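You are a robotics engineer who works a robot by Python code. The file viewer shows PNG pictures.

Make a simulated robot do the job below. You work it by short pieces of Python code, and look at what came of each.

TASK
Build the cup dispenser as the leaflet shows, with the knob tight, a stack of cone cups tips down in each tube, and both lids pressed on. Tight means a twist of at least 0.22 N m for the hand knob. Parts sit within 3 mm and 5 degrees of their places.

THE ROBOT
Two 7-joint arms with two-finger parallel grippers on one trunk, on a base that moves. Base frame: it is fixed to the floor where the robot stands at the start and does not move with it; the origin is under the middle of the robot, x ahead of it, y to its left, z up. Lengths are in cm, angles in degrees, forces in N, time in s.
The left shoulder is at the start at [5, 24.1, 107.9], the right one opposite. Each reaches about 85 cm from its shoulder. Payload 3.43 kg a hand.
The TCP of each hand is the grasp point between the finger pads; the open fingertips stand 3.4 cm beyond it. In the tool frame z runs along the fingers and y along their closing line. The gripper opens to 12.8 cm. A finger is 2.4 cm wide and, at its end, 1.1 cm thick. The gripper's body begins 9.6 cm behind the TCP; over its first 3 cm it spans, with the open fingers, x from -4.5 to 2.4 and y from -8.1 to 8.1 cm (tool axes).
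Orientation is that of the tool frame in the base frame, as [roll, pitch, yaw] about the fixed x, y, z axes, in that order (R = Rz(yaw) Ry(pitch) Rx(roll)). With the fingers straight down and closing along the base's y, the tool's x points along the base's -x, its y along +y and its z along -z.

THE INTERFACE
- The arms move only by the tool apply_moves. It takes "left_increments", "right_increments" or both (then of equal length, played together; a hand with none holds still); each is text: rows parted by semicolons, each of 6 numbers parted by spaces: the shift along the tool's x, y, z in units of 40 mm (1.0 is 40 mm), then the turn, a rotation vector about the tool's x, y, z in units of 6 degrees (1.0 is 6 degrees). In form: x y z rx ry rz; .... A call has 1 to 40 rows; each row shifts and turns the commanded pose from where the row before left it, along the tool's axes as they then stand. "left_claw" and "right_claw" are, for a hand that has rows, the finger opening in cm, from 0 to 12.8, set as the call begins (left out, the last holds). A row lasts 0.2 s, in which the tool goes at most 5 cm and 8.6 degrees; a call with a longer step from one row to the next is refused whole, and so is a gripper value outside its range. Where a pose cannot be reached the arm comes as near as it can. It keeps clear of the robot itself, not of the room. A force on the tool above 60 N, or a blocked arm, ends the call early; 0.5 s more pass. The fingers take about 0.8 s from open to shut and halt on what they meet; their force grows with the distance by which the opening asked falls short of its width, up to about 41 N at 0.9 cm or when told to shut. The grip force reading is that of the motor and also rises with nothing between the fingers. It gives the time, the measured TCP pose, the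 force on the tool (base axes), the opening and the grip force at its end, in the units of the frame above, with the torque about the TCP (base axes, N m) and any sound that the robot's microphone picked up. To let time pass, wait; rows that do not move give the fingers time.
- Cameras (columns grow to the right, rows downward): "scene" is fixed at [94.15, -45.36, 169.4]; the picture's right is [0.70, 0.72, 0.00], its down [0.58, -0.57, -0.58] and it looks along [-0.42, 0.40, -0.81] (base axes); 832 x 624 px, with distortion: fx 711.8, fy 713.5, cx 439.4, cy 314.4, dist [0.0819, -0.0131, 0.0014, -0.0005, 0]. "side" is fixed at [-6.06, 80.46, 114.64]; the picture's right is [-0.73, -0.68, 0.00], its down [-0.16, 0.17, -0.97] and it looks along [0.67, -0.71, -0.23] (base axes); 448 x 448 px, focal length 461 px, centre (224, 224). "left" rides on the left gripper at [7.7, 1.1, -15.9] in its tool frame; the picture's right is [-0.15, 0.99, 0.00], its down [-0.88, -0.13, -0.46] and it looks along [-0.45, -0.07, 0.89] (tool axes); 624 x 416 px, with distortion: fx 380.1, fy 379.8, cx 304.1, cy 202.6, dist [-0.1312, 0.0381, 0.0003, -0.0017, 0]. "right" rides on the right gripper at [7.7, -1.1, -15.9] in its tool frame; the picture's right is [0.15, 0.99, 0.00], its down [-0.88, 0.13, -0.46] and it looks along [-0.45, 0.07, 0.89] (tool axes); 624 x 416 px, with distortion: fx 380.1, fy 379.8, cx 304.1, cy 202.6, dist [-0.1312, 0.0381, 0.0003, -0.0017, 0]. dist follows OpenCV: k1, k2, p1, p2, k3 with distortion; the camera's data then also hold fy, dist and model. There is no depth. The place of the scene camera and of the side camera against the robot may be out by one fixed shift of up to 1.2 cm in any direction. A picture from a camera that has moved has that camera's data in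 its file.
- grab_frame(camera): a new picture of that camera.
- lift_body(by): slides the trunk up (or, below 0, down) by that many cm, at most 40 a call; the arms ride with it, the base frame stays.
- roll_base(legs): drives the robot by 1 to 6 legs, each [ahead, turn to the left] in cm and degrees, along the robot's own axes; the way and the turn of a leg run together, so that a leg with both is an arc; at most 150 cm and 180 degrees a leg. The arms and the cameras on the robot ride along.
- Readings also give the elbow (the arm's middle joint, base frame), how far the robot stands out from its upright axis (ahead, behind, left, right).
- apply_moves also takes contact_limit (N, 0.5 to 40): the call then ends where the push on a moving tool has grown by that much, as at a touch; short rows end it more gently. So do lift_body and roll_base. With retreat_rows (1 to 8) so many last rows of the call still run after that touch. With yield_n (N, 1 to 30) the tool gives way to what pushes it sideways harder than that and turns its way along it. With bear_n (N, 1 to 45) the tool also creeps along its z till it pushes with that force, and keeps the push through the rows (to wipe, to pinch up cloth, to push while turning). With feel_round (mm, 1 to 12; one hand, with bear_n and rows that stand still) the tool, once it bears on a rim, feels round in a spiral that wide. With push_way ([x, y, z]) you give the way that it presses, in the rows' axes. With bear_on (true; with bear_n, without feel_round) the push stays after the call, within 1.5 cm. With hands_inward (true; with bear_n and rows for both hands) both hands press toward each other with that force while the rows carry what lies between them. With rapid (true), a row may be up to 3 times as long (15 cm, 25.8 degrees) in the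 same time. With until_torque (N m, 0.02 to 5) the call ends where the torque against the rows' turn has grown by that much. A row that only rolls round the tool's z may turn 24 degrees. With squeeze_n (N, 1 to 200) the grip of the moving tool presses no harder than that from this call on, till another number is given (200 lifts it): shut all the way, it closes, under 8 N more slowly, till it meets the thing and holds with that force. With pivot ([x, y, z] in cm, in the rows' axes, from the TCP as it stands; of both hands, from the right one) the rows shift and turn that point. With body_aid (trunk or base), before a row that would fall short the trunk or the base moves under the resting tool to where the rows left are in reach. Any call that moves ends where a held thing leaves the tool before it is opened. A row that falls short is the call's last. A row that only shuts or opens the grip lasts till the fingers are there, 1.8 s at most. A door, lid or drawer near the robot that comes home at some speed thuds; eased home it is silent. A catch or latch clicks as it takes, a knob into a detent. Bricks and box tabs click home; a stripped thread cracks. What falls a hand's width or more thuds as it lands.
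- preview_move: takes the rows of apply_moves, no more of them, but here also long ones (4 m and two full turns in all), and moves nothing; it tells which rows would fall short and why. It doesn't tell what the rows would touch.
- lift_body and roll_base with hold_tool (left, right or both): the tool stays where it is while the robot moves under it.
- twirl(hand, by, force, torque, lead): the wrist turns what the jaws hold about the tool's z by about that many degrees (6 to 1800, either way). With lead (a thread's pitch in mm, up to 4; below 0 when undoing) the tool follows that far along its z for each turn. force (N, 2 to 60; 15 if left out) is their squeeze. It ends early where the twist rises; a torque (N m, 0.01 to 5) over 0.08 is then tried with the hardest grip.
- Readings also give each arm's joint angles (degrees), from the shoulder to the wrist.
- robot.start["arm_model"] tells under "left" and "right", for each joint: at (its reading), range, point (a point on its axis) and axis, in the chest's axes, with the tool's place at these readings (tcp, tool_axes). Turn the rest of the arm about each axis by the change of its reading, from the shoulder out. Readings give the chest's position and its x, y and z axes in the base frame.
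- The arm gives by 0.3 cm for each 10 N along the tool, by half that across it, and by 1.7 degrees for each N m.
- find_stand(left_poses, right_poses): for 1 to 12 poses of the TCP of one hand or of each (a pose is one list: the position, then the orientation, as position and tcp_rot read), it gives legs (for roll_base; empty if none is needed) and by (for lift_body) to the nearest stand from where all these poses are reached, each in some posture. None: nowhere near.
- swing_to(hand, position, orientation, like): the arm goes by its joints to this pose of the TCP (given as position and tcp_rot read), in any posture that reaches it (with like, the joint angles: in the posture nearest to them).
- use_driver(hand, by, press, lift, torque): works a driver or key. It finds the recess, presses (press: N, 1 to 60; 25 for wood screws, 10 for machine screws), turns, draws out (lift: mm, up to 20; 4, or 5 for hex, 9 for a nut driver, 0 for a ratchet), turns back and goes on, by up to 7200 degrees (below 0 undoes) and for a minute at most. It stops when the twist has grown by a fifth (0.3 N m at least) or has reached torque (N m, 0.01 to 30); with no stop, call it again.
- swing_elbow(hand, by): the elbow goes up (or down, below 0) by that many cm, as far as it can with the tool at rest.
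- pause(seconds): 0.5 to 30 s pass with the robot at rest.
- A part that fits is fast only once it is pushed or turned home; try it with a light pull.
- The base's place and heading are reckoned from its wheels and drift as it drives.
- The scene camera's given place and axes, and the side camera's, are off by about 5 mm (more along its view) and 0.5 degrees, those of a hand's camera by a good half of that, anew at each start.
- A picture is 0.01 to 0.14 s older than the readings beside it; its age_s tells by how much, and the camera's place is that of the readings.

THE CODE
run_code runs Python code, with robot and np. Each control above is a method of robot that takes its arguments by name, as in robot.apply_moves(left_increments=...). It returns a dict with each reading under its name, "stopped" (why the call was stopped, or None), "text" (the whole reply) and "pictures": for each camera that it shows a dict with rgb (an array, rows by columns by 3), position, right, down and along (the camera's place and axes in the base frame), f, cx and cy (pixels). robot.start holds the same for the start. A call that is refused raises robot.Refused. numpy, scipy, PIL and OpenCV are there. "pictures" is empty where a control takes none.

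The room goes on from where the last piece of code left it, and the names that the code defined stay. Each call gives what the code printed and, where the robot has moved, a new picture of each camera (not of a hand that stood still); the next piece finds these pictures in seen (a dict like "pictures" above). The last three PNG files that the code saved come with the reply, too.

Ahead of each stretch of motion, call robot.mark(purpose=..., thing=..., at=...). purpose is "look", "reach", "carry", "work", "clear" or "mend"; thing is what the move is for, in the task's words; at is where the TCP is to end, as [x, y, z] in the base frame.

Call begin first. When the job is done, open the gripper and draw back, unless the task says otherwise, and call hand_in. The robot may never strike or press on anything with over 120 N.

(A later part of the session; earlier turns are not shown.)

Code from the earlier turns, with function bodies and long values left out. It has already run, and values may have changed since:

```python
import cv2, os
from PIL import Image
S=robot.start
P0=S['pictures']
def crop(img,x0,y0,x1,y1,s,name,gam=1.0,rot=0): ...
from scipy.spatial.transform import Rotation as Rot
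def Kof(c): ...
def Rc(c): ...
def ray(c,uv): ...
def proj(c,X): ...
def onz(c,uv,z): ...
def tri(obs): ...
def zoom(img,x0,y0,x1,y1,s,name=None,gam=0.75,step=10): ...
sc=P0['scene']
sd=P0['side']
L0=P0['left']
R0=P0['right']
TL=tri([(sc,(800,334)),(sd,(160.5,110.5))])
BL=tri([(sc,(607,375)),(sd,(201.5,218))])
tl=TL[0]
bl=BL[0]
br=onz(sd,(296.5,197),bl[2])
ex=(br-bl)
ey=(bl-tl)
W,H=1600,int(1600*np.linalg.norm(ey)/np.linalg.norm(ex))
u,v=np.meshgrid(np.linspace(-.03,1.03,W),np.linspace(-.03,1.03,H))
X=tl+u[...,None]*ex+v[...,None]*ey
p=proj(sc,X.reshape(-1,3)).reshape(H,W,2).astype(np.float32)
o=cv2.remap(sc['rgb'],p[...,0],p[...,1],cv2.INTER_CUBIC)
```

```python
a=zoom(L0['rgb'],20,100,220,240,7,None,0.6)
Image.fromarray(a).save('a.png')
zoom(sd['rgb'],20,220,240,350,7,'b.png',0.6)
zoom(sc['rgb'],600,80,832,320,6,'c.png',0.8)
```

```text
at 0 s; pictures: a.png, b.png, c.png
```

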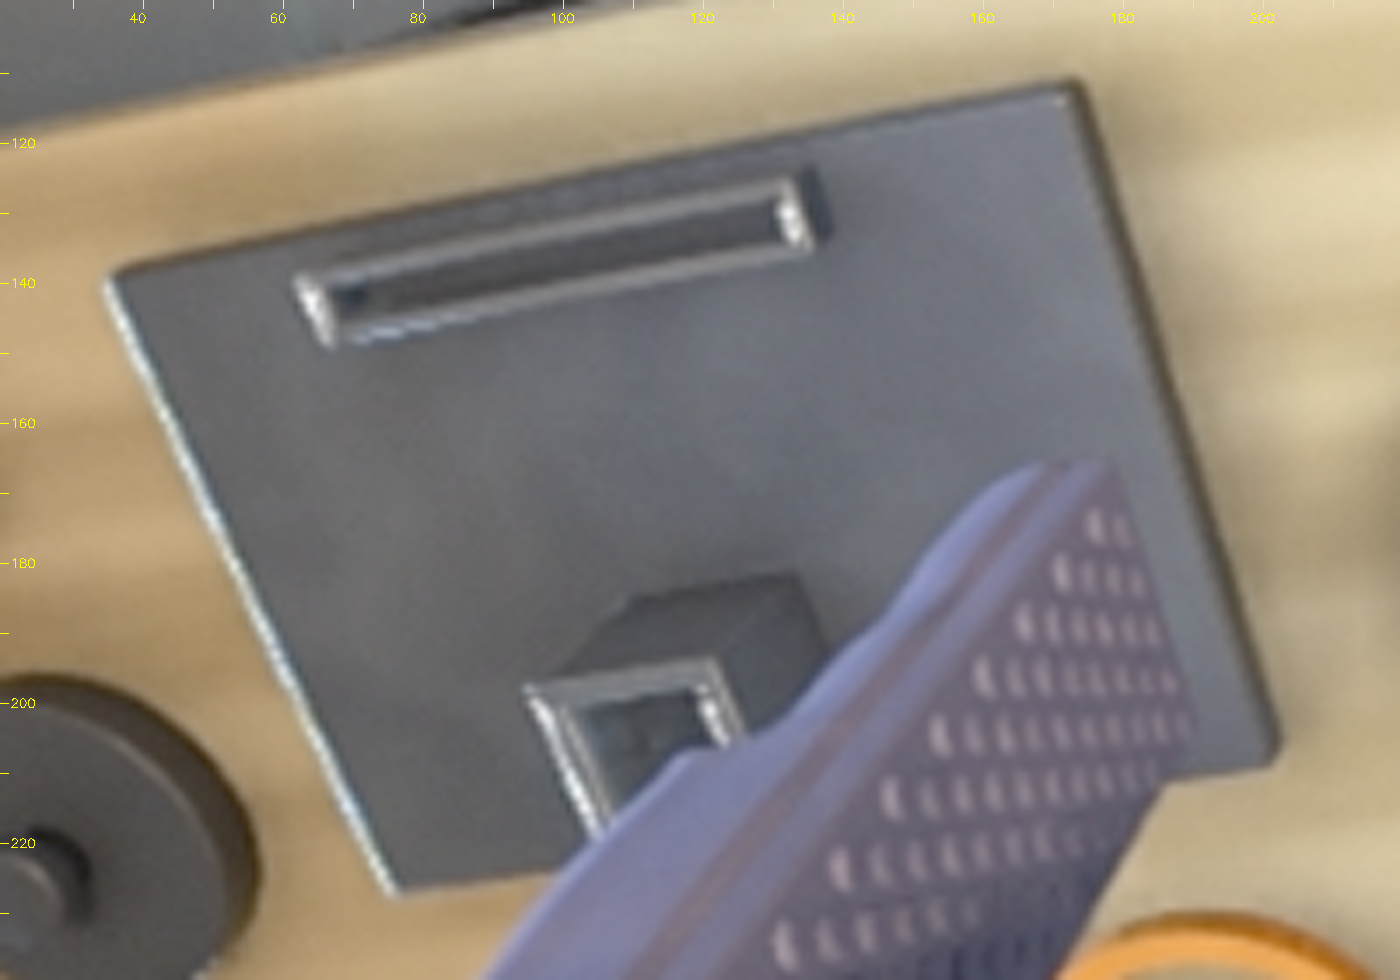

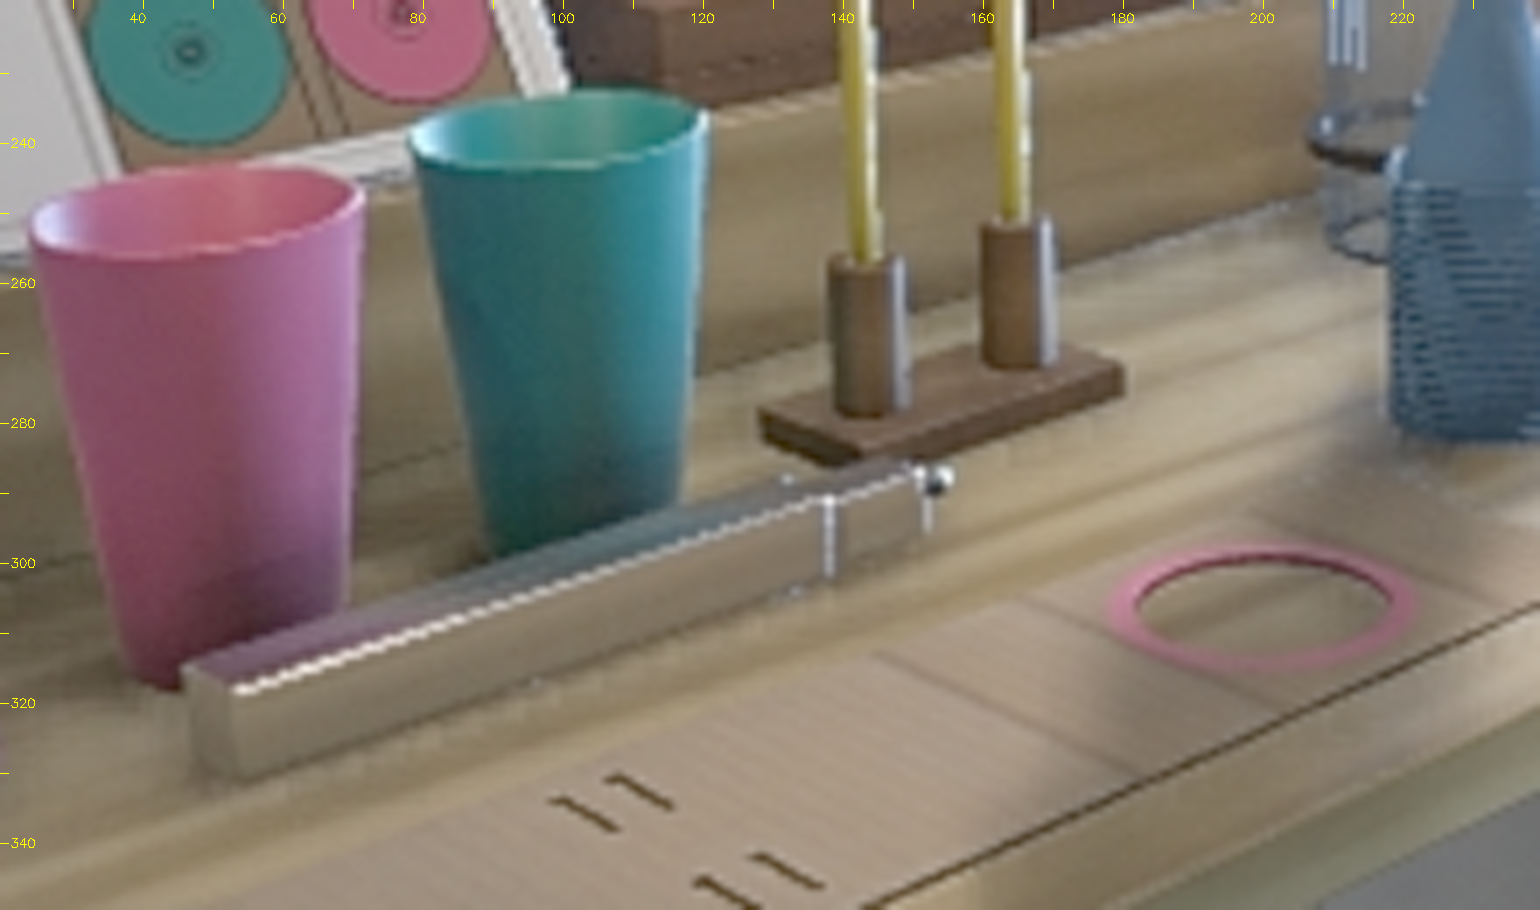

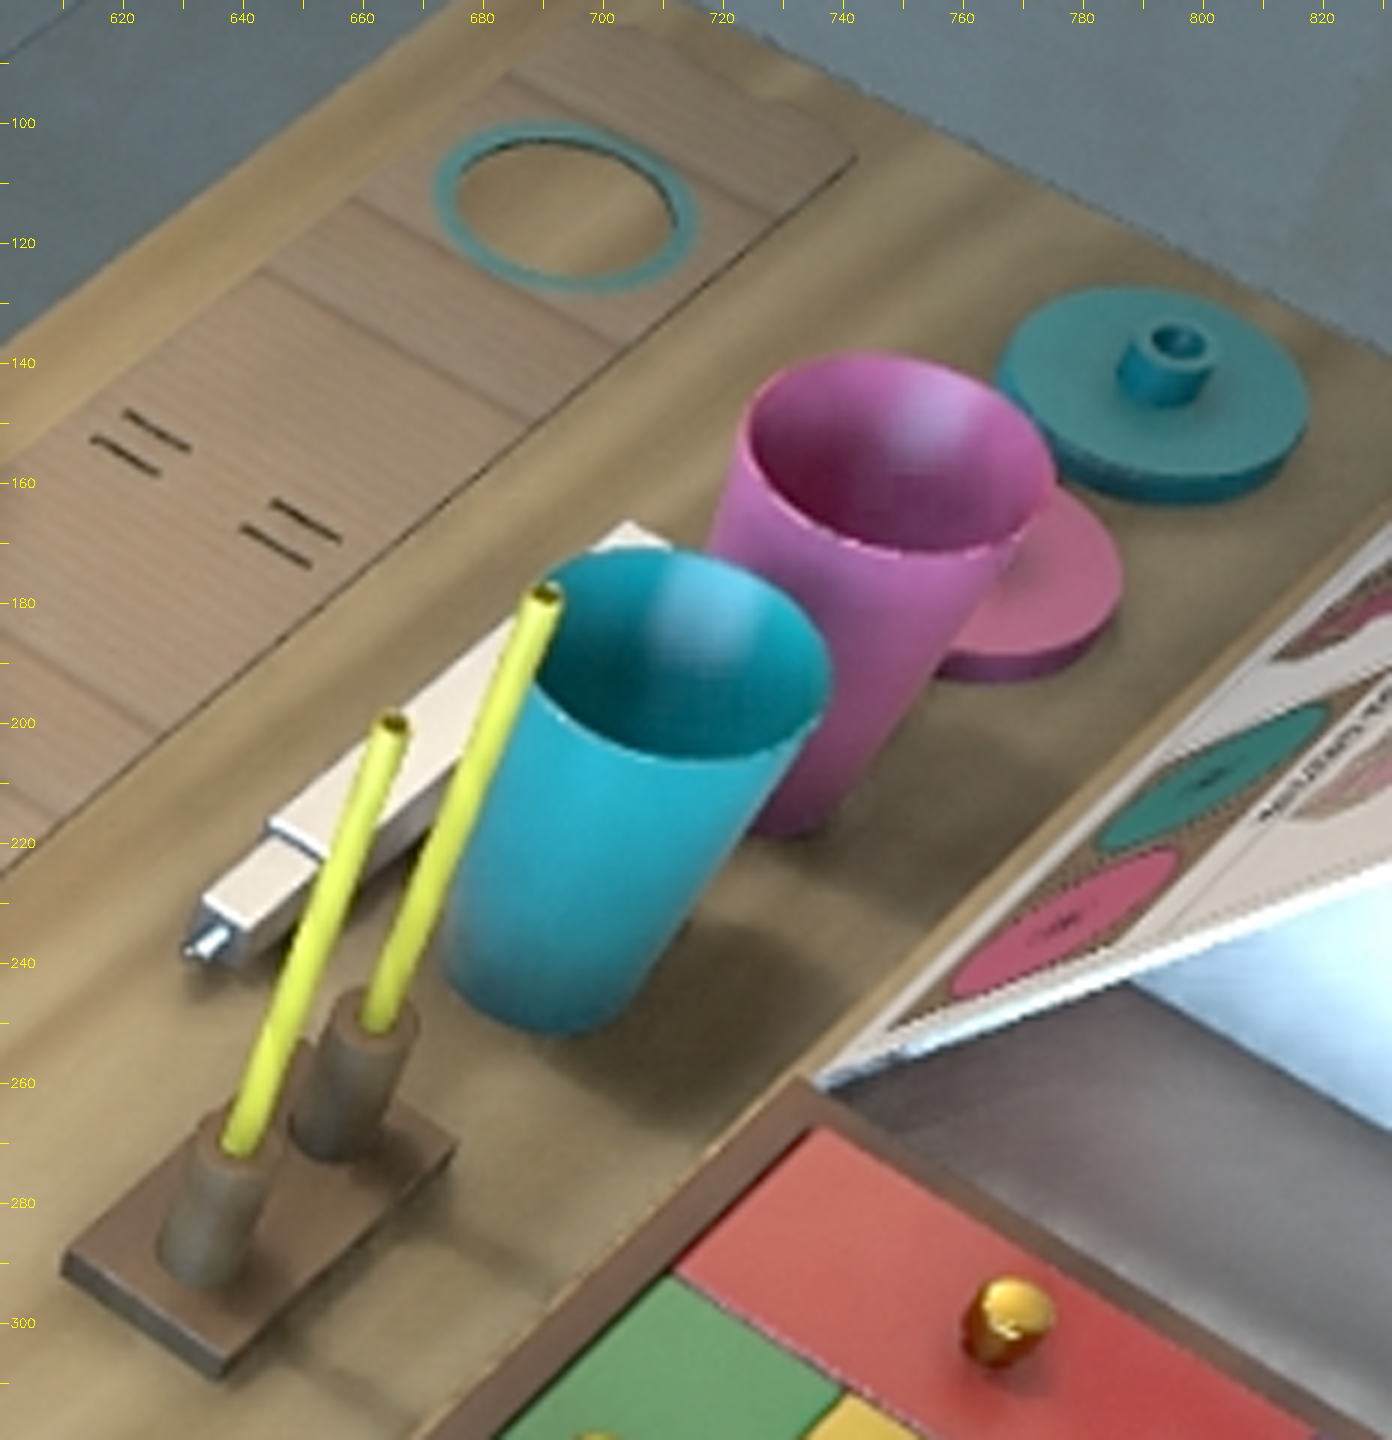

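```python
def RT(rpy): return Rot.from_euler('xyz',rpy,degrees=True).as_matrix()
def tips(pos,rpy,gap):
    R=RT(rpy);o=[]
    for sy in(-1,1):
        for sx in(-1,1):
            for t in (0,1.1):
                o.append(np.array(pos)+R@np.array([1.2*sx,sy*(gap/2+t),3.4]))
    return np.array(o)
def over(c,pts,box,s,name=None,gam=0.65,lines=None,step=10):
    x0,y0,x1,y1=box
    im=zoom(c['rgb'],x0,y0,x1,y1,s,None,gam,step)
    if pts is not None and len(pts):
        for p in proj(c,np.array(pts).reshape(-1,3)):
            cv2.circle(im,(int((p[0]-x0+.5)*s),int((p[1]-y0+.5)*s)),2,(255,0,0),-1)
    for l in (lines or []):
        p=proj(c,np.array(l)); q=(((p-[x0,y0])+.5)*s*16).astype(np.int32)
        cv2.polylines(im,[q],False,(0,255,0),1,cv2.LINE_AA,4)
    if name: Image.fromarray(im).save(name)
    return im
def cat(ims,name,ax=1):
    h=max(i.shape[1-ax] for i in ims)
    ims=[np.pad(i,((0,h-i.shape[0]),(0,4),(0,0)) if ax==1 else ((0,4),(0,h-i.shape[1]),(0,0))) for i in ims]
    Image.fromarray(np.concatenate(ims,ax)).save(name)
tl_=tips(S['left_position'],S['left_tcp_rot'],12.8);tr_=tips(S['right_position'],S['right_tcp_rot'],12.8)
cat([over(sc,tl_,(405,50,535,150),6),over(sc,tr_,(150,165,290,265),6)],'a.png')
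cat([over(sd,tl_,(255,100,340,160),8),over(L0,tl_,(150,150,210,220),7),over(L0,tl_,(405,115,465,185),7)],'b.png')
cat([over(R0,tr_,(150,115,210,190),7),over(R0,tr_,(400,150,460,220),7),zoom(R0['rgb'],270,210,380,310,7,gam=.55)],'c.png')
```

```text
at 0 s; pictures: a.png, b.png, c.png
```

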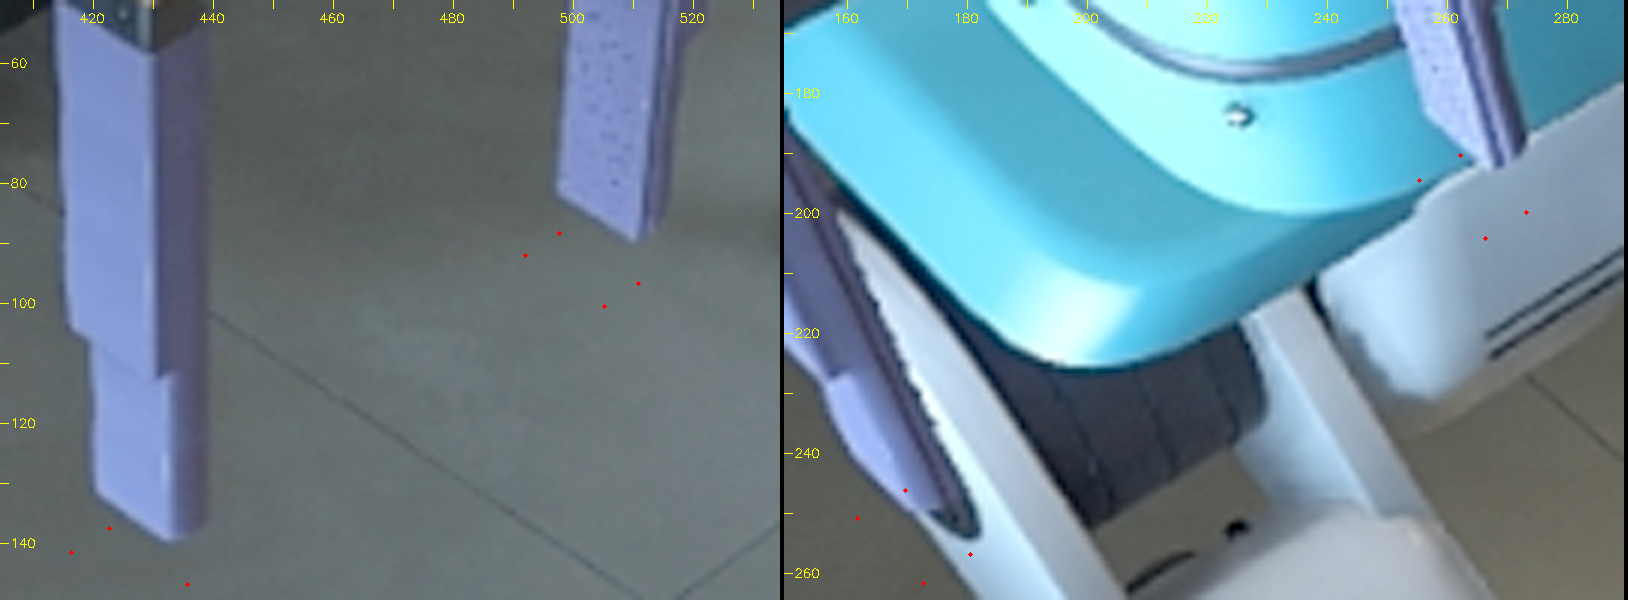

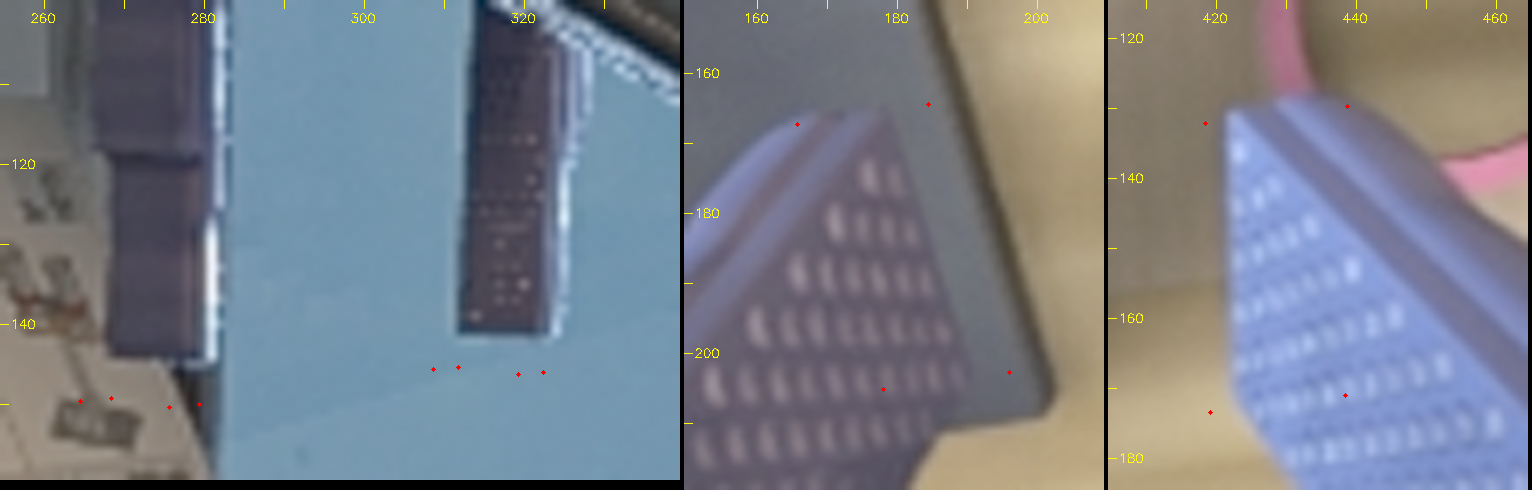

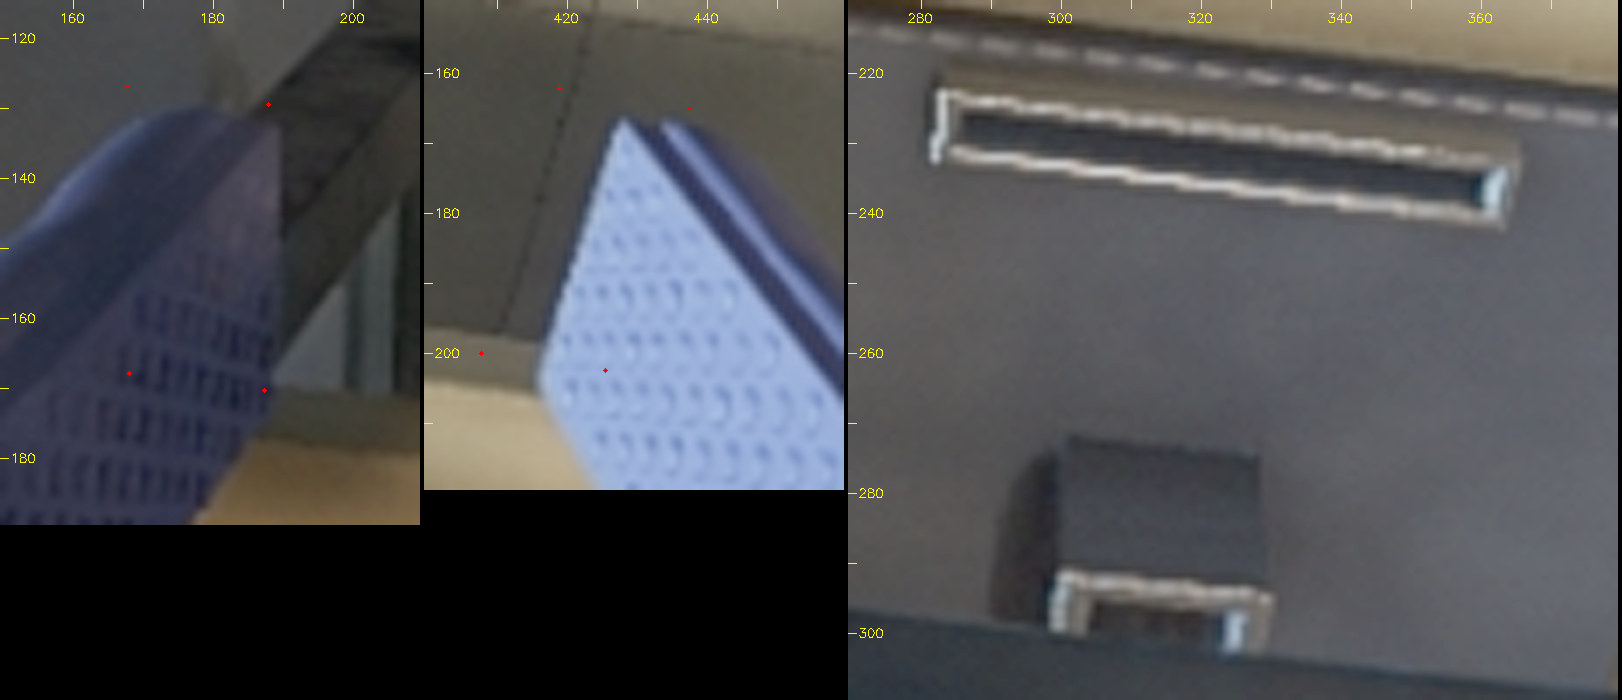

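```python
from scipy.optimize import least_squares
NOM={}
for h,c,pos,rpy in(('left',L0,S['left_position'],S['left_tcp_rot']),('right',R0,S['right_position'],S['right_tcp_rot'])):
    R=RT(rpy);print(h,R.T@(c['position']-np.array(pos)),(Rc(c)@R).round(4))
def corr(c,p):
    # p: rotvec(deg, camera axes), shift (cm, camera axes)
    Rm=Rc(c); U,_,Vt=np.linalg.svd(Rm);Rm=U@Vt
    Rn=Rot.from_rotvec(np.radians(p[:3])).as_matrix()@Rm
    d=dict(c);d['right'],d['down'],d['along']=Rn;d['position']=np.array(c['position'])+Rm.T@p[3:6]
    return d
VIEWS={'sc0':('scene',sc),'sd0':('side',sd),'L0':('left',L0),'R0':('right',R0)}
OBS={
'pA':dict(sc0=(390.25,310.5),sd0=(330.8,263.2),L0=(172.1,112.6),R0=(403.2,228.8)),
'pB':dict(sc0=(456,367.25),sd0=(280.8,250.7),L0=(201.2,208.8)),
'pC':dict(sc0=(350,458.5),L0=(75.5,227.6)),
'pD':dict(sc0=(285,393),sd0=(370,245.2),L0=(34.2,139.9),R0=(242.5,209.2)),
'rA':dict(sc0=(366.75,326.75),L0=(132.8,124.6),R0=(364.8,232.4)),
'rB':dict(sc0=(373.5,332.25),L0=(135.9,135.4),R0=(363.5,242.2)),
'rC':dict(sc0=(320,374.5),L0=(66.1,149.5),R0=(281.4,232.9)),
'rD':dict(sc0=(313.5,367.75),L0=(61.4,139.1),R0=(282.4,222.2)),
'sA':dict(sc0=(384.75,361.5),sd0=(319.2,230.8),L0=(121.8,193.4),R0=(330.2,294.4)),
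'sB':dict(sc0=(403.75,377.75),sd0=(306.5,229.5)),
'sD':dict(sc0=(364.75,378),sd0=(327.3,228.3),L0=(94.1,197.1),R0=(299.1,290.8)),
'lidR':dict(sc0=(293.5,480.5),sd0=(343.2,225.7),L0=(20.3,226.3)),
'lidL':dict(sc0=(495.3,313.1),sd0=(261.5,252.5),L0=(267.1,192.3)),
'wtip':dict(sc0=(227.75,523.25),sd0=(347.2,176.5)),
'btip':dict(sc0=(550.1,215.5),sd0=(233.2,206.2),L0=(359.1,229.9)),
'hub':dict(sc0=(457,449.5),sd0=(273.2,227.5),L0=(156.3,279.9)),
'knob':dict(sc0=(487.5,242.1),sd0=(272.3,274.5),L0=(327.5,103.9)),
'pink':dict(sc0=(570.9,213.5),sd0=(199.8,306.1),L0=(456.3,111.9)),
'cardF+':dict(sc0=(248,422.5),sd0=(373.3,221.5),R0=(174.8,241.8)),
'cardF-':dict(sc0=(185.5,468.5),sd0=(388.3,216.3)),
'stD':dict(sc0=(609.7,289.1),sd0=(180.1,271.8),L0=(398.7,221.5)),
'stC':dict(sc0=(636.1,306.5),L0=(400.7,249.9)),
'stB':dict(sc0=(675.7,269.9),sd0=(127.8,278.1)),
's1a':dict(sc0=(614.7,152.7),sd0=(137.1,346.4),L0=(583.9,66.7)),
's1b':dict(sc0=(626.2,158.8),sd0=(126.8,341.6),L0=(581.5,85.1)),
's3a':dict(sc0=(639.7,167),sd0=(115.8,335.1),L0=(578.3,108.3)),
's3b':dict(sc0=(651.5,174.2),sd0=(106.2,330.5),L0=(576.3,125.5)),
's4a':dict(sc0=(644.8,162.7),sd0=(107.8,338.2),L0=(588.3,106.7)),
's4b':dict(sc0=(656.5,170),sd0=(98.2,333.6),L0=(585.9,123.9)),
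'postA':dict(sc0=(704.2,166.2),sd0=(53.1,317.9),L0=(616.3,167.1)),
'postB':dict(sd0=(45.8,314.8),L0=(613.9,180.3)),
'postSh':dict(sc0=(644.2,216.7),sd0=(137.8,290.5)),
'postTen':dict(sc0=(633.3,229.7),sd0=(151.2,286.8)),
}
# fingertip observations: (view, tcp pos, rpy, gap, sx, sy, uv)
lp,lr,rp,rr=S['left_position'],S['left_tcp_rot'],S['right_position'],S['right_tcp_rot']
FT=[('L0',lp,lr,12.8,1,-1,(179,165)),('L0',lp,lr,12.8,-1,-1,(190,204)),('L0',lp,lr,12.8,1,1,(422,130.3)),('L0',lp,lr,12.8,-1,1,(422.3,171.5)),
('R0',rp,rr,12.8,1,-1,(189.3,132.3)),('R0',rp,rr,12.8,1,1,(428,166.5)),('R0',rp,rr,12.8,-1,1,(415.8,204.5)),
('sc0',lp,lr,12.8,1,1,(497.5,81.5)),('sc0',lp,lr,12.8,-1,1,(510.7,89.7)),('sc0',lp,lr,12.8,-1,-1,(439,136.7)),
('sc0',rp,rr,12.8,1,1,(256.5,183.5)),('sc0',rp,rr,12.8,-1,1,(267.5,193)),('sc0',rp,rr,12.8,-1,-1,(182.8,252.5)),
('sd0',lp,lr,12.8,-1,-1,(311.7,141)),('sd0',lp,lr,12.8,1,-1,(322.7,141.5))]
CN=['scene','side','left','right']
SAMEZ=[['pA','pB','pC','pD'],['rA','rB','rC','rD'],['sA','sB','sD'],['pink','s1a','s1b','s3a','s3b','s4a','s4b'],['lidR','lidL'],['wtip','btip'],['cardF+','cardF-'],['stD','stC','stB'],['postA','postB','postSh']]
def BA(verbose=True):
    global CP,PT,FG
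    names=list(OBS)
    x0=np.r_[np.zeros(24),0.2,0,0,np.concatenate([tri([(VIEWS[v][1],uv) for v,uv in OBS[n].items()])[0] for n in names])]
    def res(x,det=False):
        cp={n:x[6*i:6*i+6] for i,n in enumerate(CN)}
        cams={v:corr(c,cp[n]) for v,(n,c) in VIEWS.items()}
        X=dict(zip(names,x[27:].reshape(-1,3)));r=[];D={}
        for v in cams:
            ns=[n for n in names if v in OBS[n]]
            if ns:
                e=proj(cams[v],np.array([X[n] for n in ns]))-np.array([OBS[n][v] for n in ns]);r+=list(e.ravel()/0.6)
                for n,ee in zip(ns,e):D[(n,v)]=ee.round(1)
        for i,(v,p,q,g,sx,sy,uv) in enumerate(FT):
            e=proj(cams[v],np.array(p)+RT(q)@np.array([(1.2+x[26])*sx,sy*(g/2+x[24]),3.4+x[25]]))-uv;r+=list(e/0.8);D[('ft%d'%i,v)]=e.round(1)
        for n in CN:
            a,b=(0.5,0.9) if n in('scene','side') else (0.3,0.3)
            r+=list(cp[n][:3]/a)+list(cp[n][3:]/b)
        r+=[x[24]/.3,x[25]/.1,x[26]/.05]
        for g in SAMEZ:
            z=np.array([X[n][2] for n in g]);r+=list((z-z.mean())/0.04)
        return (cp,X,D) if det else np.array(r)
    s=least_squares(res,x0,loss='soft_l1',f_scale=1.5)
    CP,PT,D=res(s.x,True);FG=s.x[24:27]
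    if verbose:
        print('cost',s.cost,'fing',FG.round(2))
        for n in CN:print(n,CP[n].round(2))
        for n in PT:print(n,PT[n].round(2))
        print({k:v.tolist() for k,v in D.items() if abs(v).max()>1.0})
BA()
```

```text
left [  7.7678262    1.23       -15.93646687] [[-1.443e-01  9.895e-01  5.000e-04]
 [-8.796e-01 -1.280e-01 -4.580e-01]
 [-4.532e-01 -6.660e-02  8.890e-01]]
right [  7.75        -1.00323555 -16.26360103] [[ 0.1453  0.9894  0.0024]
 [-0.8797  0.1303 -0.4573]
 [-0.4528  0.0644  0.8893]]
cost 41.76962556973999 fing [ 0.08 -0.1  -0.01]
scene [ 0.59  0.05  0.22 -0.34  0.04  0.71]
side [ 0.21  0.04  0.36 -0.49  0.65 -0.54]
left [ 0.24 -0.06 -0.23  0.05 -0.06  0.52]
right [-0.2  -0.18  0.17 -0.35 -0.13  0.31]
pA [44.26 -7.62 81.17]
pB [58.03 -7.5  81.17]
pC [ 58.23 -27.22  81.19]
pD [ 44.48 -27.42  81.17]
rA [ 44.7  -12.56  82.47]
rB [ 46.08 -12.5   82.48]
rC [ 46.25 -22.47  82.49]
rD [ 44.79 -22.5   82.49]
sA [ 52.36 -15.58  85.33]
sB [ 56.01 -15.47  85.32]
sD [ 52.33 -19.37  85.33]
lidR [ 56.12 -34.5   82.9 ]
lidL [56.17  2.38 82.92]
wtip [ 60.68 -43.6   95.53]
btip [55.65 12.77 95.52]
hub [ 67.7  -16.91  83.34]
knob [45.9  11.56 82.79]
pink [49.73 27.93 80.13]
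cardF+ [ 47.21 -34.22  85.7 ]
cardF- [ 47.01 -43.2   85.7 ]
stD [64.41 19.63 80.84]
stC [69.27 19.78 80.86]
stB [69.18 29.78 80.86]
s1a [45.73 44.74 80.15]
s1b [48.11 44.86 80.14]
s3a [51.12 44.85 80.15]
s3b [53.55 44.97 80.14]
s4a [51.09 46.3  80.15]
s4b [53.52 46.41 80.13]
postA [59.6  50.67 82.2 ]
postB [61.67 50.83 82.19]
postSh [59.55 34.21 82.18]
postTen [59.9  30.94 81.84]
{('ft10', 'sc0'): [1.2, 0.7], ('ft11', 'sc0'): [1.3, 0.9], ('ft12', 'sc0'): [-1.7, -5.0]}
at 0 s; pictures: none, as the robot has not moved
```

```python
FT.pop(12);BA(False)
print({k:v.round(2) for k,v in CP.items()},FG.round(2))
def cal(name,c): return corr(c,CP[name])
C={v:cal(n,c) for v,(n,c) in VIEWS.items()}
def circ(x,y,z,r,n=72):
    t=np.linspace(0,2*np.pi,n+1);return np.c_[x+r*np.cos(t),y+r*np.sin(t),np.full(n+1,z)]
def fitc(c,uvs,z):
    X=onz(c,np.array(uvs,float),z)[:,:2]
    A=np.c_[2*X,np.ones(len(X))];s=np.linalg.lstsq(A,(X**2).sum(1),rcond=None)[0]
    r=np.sqrt(s[2]+s[0]**2+s[1]**2);return np.round([s[0],s[1],z,r,np.std(np.linalg.norm(X-s[:2],axis=1))],2)
def Z(pts,x0,y0,s): return np.array(pts,float)/s+[x0-.5,y0-.5]
c=C['sc0']
zb=lambda p:Z(p,160,300,4); zc=lambda p:Z(p,440,160,5); zd=lambda p:Z(p,600,80,6)
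print('ring1 out',fitc(c,zb([(1280,367),(1410,490),(1149,485),(1372,400),(1187,402),(1372,572),(1300,606)]),81.0))
print('ring1 in',fitc(c,zb([(1280,388),(1386,490),(1174,485),(1280,584),(1355,418),(1355,555)]),81.0))
print('ring2 out',fitc(c,zb([(1090,659),(952,795),(1232,797),(1092,933),(993,697),(993,893),(1190,893)]),81.0))
print('ring2 in',fitc(c,zb([(1090,682),(977,795),(1207,797),(1092,906)]),81.0))
print('hub',onz(c,zb([(1172,539),(1259,580),(1210,664),(1121,619)]),83.35).round(2),onz(c,zb([(1181,563),(1229,586),(1201,637),(1152,612)]),83.35).round(2))
print('sock in',onz(c,zb([(901,264),(957,313),(897,365),(842,315)]),85.33).round(2))
for z in(90,91,92):print('tubeL top',fitc(c,zc([(640,770),(778,880),(514,875),(655,992),(735,802),(550,802),(560,957)]),z))
for z in(83,83.5,84):print('tubeL collar',fitc(c,zc([(451,1045),(752,1050),(600,1167),(495,1130),(708,1130)]),z))
print('tubeL bot',fitc(c,zc([(463,1105),(590,1216),(505,1188),(675,1190)]),80.05))
for z in(90,91,92):print('tubeR top',fitc(c,zb([(732,737),(597,865),(858,860),(725,992),(640,770),(822,772)]),z))
for z in(83,83.5,84):print('tubeR collar',fitc(c,zb([(616,955),(898,955),(757,1098),(757,815),(657,1055),(857,1055)]),z))
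for z in(86,87,88):print('blue rim',fitc(c,zc([(412,470),(623,478),(515,553),(445,527),(592,530)]),z))
print('blue bot',fitc(c,zc([(386,620),(490,704),(415,678),(565,680)]),80.1))
for z in(92,93):print('teal',fitc(c,zd([(660,546),(832,678),(712,762),(560,712),(770,582),(570,566)]),z),'pink',fitc(c,zd([(865,352),(741,435),(1056,475),(930,558),(800,518),(990,392)]),z))
print('straws',tri([(c,zd([(393,722)])[0]),(C['sd0'],(163,182))]),tri([(c,zd([(545,594)])[0]),(C['sd0'],(141,186))]))
print('lidR',fitc(c,zb([(560,630),(419,765),(667,735),(530,864),(460,675),(632,660),(630,820)]),81.4))
print('lidL',fitc(c,zc([(270,694),(145,802),(404,805),(275,908),(185,725),(362,725)]),81.4))
```

```text
{'scene': array([ 0.56,  0.03,  0.33, -0.31,  0.1 ,  0.82]), 'side': array([ 0.24,  0.15,  0.34, -0.34,  0.6 , -0.53]), 'left': array([ 0.25, -0.16, -0.18,  0.01, -0.06,  0.55]), 'right': array([-0.09, -0.28,  0.22, -0.38, -0.16,  0.35])} [ 0.07 -0.1  -0.02]
ring1 out [ 6.613e+01 -1.085e+01  8.100e+01  4.440e+00  6.000e-02]
ring1 in [ 6.613e+01 -1.089e+01  8.100e+01  3.620e+00  3.000e-02]
ring2 out [ 6.946e+01 -2.287e+01  8.100e+01  4.440e+00  2.000e-02]
ring2 in [ 6.947e+01 -2.287e+01  8.100e+01  3.630e+00  1.000e-02]
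hub [[ 65.83 -15.79  83.35]
 [ 68.8  -14.76  83.35]
 [ 69.72 -17.93  83.35]
 [ 66.67 -18.91  83.35]] [[ 66.63 -16.17  83.35]
 [ 68.27 -15.61  83.35]
 [ 68.88 -17.49  83.35]
 [ 67.19 -18.03  83.35]]
sock in [[ 52.87 -15.99  85.33]
 [ 55.6  -15.9   85.33]
 [ 55.69 -18.65  85.33]
 [ 52.99 -18.73  85.33]]
tubeL top [6.851e+01 2.960e+00 9.000e+01 3.480e+00 6.000e-02]
tubeL top [6.883e+01 2.350e+00 9.100e+01 3.440e+00 5.000e-02]
tubeL top [6.915e+01 1.740e+00 9.200e+01 3.390e+00 5.000e-02]
tubeL collar [68.64  2.25 83.    4.18  0.1 ]
tubeL collar [68.79  1.97 83.5   4.16  0.1 ]
tubeL collar [68.94  1.69 84.    4.14  0.1 ]
tubeL bot [6.914e+01 1.690e+00 8.005e+01 3.410e+00 4.000e-02]
tubeR top [ 6.626e+01 -3.389e+01  9.000e+01  3.620e+00  6.000e-02]
tubeR top [ 6.661e+01 -3.403e+01  9.100e+01  3.570e+00  6.000e-02]
tubeR top [ 6.695e+01 -3.418e+01  9.200e+01  3.530e+00  6.000e-02]
tubeR collar [ 6.666e+01 -3.387e+01  8.300e+01  4.180e+00  8.000e-02]
tubeR collar [ 6.682e+01 -3.394e+01  8.350e+01  4.150e+00  8.000e-02]
tubeR collar [ 6.698e+01 -3.400e+01  8.400e+01  4.130e+00  8.000e-02]
blue rim [5.500e+01 1.383e+01 8.600e+01 3.150e+00 4.000e-02]
blue rim [5.547e+01 1.312e+01 8.700e+01 3.110e+00 4.000e-02]
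blue rim [5.594e+01 1.240e+01 8.800e+01 3.070e+00 4.000e-02]
blue bot [5.571e+01 1.270e+01 8.010e+01 3.130e+00 2.000e-02]
teal [6.684e+01 3.684e+01 9.200e+01 3.690e+00 5.000e-02] pink [6.667e+01 4.668e+01 9.200e+01 3.750e+00 6.000e-02]
teal [6.719e+01 3.577e+01 9.300e+01 3.640e+00 5.000e-02] pink [6.702e+01 4.548e+01 9.300e+01 3.700e+00 6.000e-02]
straws (array([ 66.66,  21.98, 100.18]), [[-0.1, 0.0], [-0.1, -0.0]]) (array([ 66.57,  27.62, 100.04]), [[-0.7, 0.3], [-0.4, -0.2]])
lidR [ 5.637e+01 -3.443e+01  8.140e+01  3.830e+00  4.000e-02]
lidL [5.629e+01 2.430e+00 8.140e+01 3.840e+00 4.000e-02]
at 0 s; pictures: none, as the robot has not moved
```

```python
np.set_printoptions(suppress=True,precision=2,linewidth=160)
for n in PT: print(n,PT[n],end='; ')
def tube(x,y,z0=80.0,H=11.5,hc=3.5): return [circ(x,y,z0,3.45),circ(x,y,z0+H,3.45),circ(x,y,z0+hc,4.15),circ(x,y,z0+hc-.5,4.15),circ(x,y,z0+.3,2.85)]
def stack(x,y,z0=80.0): return [circ(x,y,z0+.1,3.12),circ(x,y,z0+7.4,3.12),np.array([[x,y,z0],[x,y,z0+15.5]])]
def lid(x,y,z0=80.0): return [circ(x,y,z0,3.85),circ(x,y,z0+1.4,3.85),circ(x,y,z0+2.9,1.1)]
LN=tube(69.0,1.9)+tube(66.85,-34.1)+stack(55.68,12.77)+stack(60.7,-43.6)+lid(56.25,2.4)+lid(56.25,-34.45)+[circ(66.8,36.8,92,3.7),circ(66.7,46.6,92,3.7),circ(66.8,36.8,80,2.7),circ(66.7,46.6,80,2.7)]
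over(C['sd0'],None,(190,160,400,300),7,'a.png',0.6,LN)
cat([over(C['sc0'],None,(460,200,620,410),5,None,0.7,LN),over(C['sc0'],None,(205,450,395,610),5,None,0.6,LN)],'b.png')
cat([over(C['L0'],None,(230,130,390,320),5,None,0.7,LN),over(C['sd0'],None,(20,220,130,330),7,None,0.6,LN)],'c.png')
```

```text
pA [44.3  -7.57 81.16]; pB [58.07 -7.44 81.16]; pC [ 58.29 -27.13  81.18]; pD [ 44.55 -27.36  81.15]; rA [ 44.75 -12.51  82.45]; rB [ 46.13 -12.44  82.47]; rC [ 46.32 -22.41  82.47]; rD [ 44.85 -22.45  82.47]; sA [ 52.41 -15.52  85.32]; sB [ 56.06 -15.41  85.31]; sD [ 52.39 -19.31  85.32]; lidR [ 56.2  -34.41  82.89]; lidL [56.19  2.44 82.91]; wtip [ 60.78 -43.52  95.53]; btip [55.65 12.8  95.52]; hub [ 67.74 -16.82  83.33]; knob [45.91 11.59 82.8 ]; pink [49.71 27.96 80.17]; cardF+ [ 47.29 -34.16  85.67]; cardF- [ 47.12 -43.12  85.67]; stD [64.39 19.68 80.88]; stC [69.25 19.85 80.9 ]; stB [69.14 29.84 80.89]; s1a [45.69 44.75 80.2 ]; s1b [48.07 44.88 80.19]; s3a [51.08 44.87 80.2 ]; s3b [53.51 44.99 80.19]; s4a [51.04 46.32 80.2 ]; s4b [53.48 46.44 80.18]; postA [59.54 50.7  82.26]; postB [61.61 50.87 82.24]; postSh [59.51 34.25 82.23]; postTen [59.87 30.98 81.88];
at 0 s; pictures: a.png, b.png, c.png
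```

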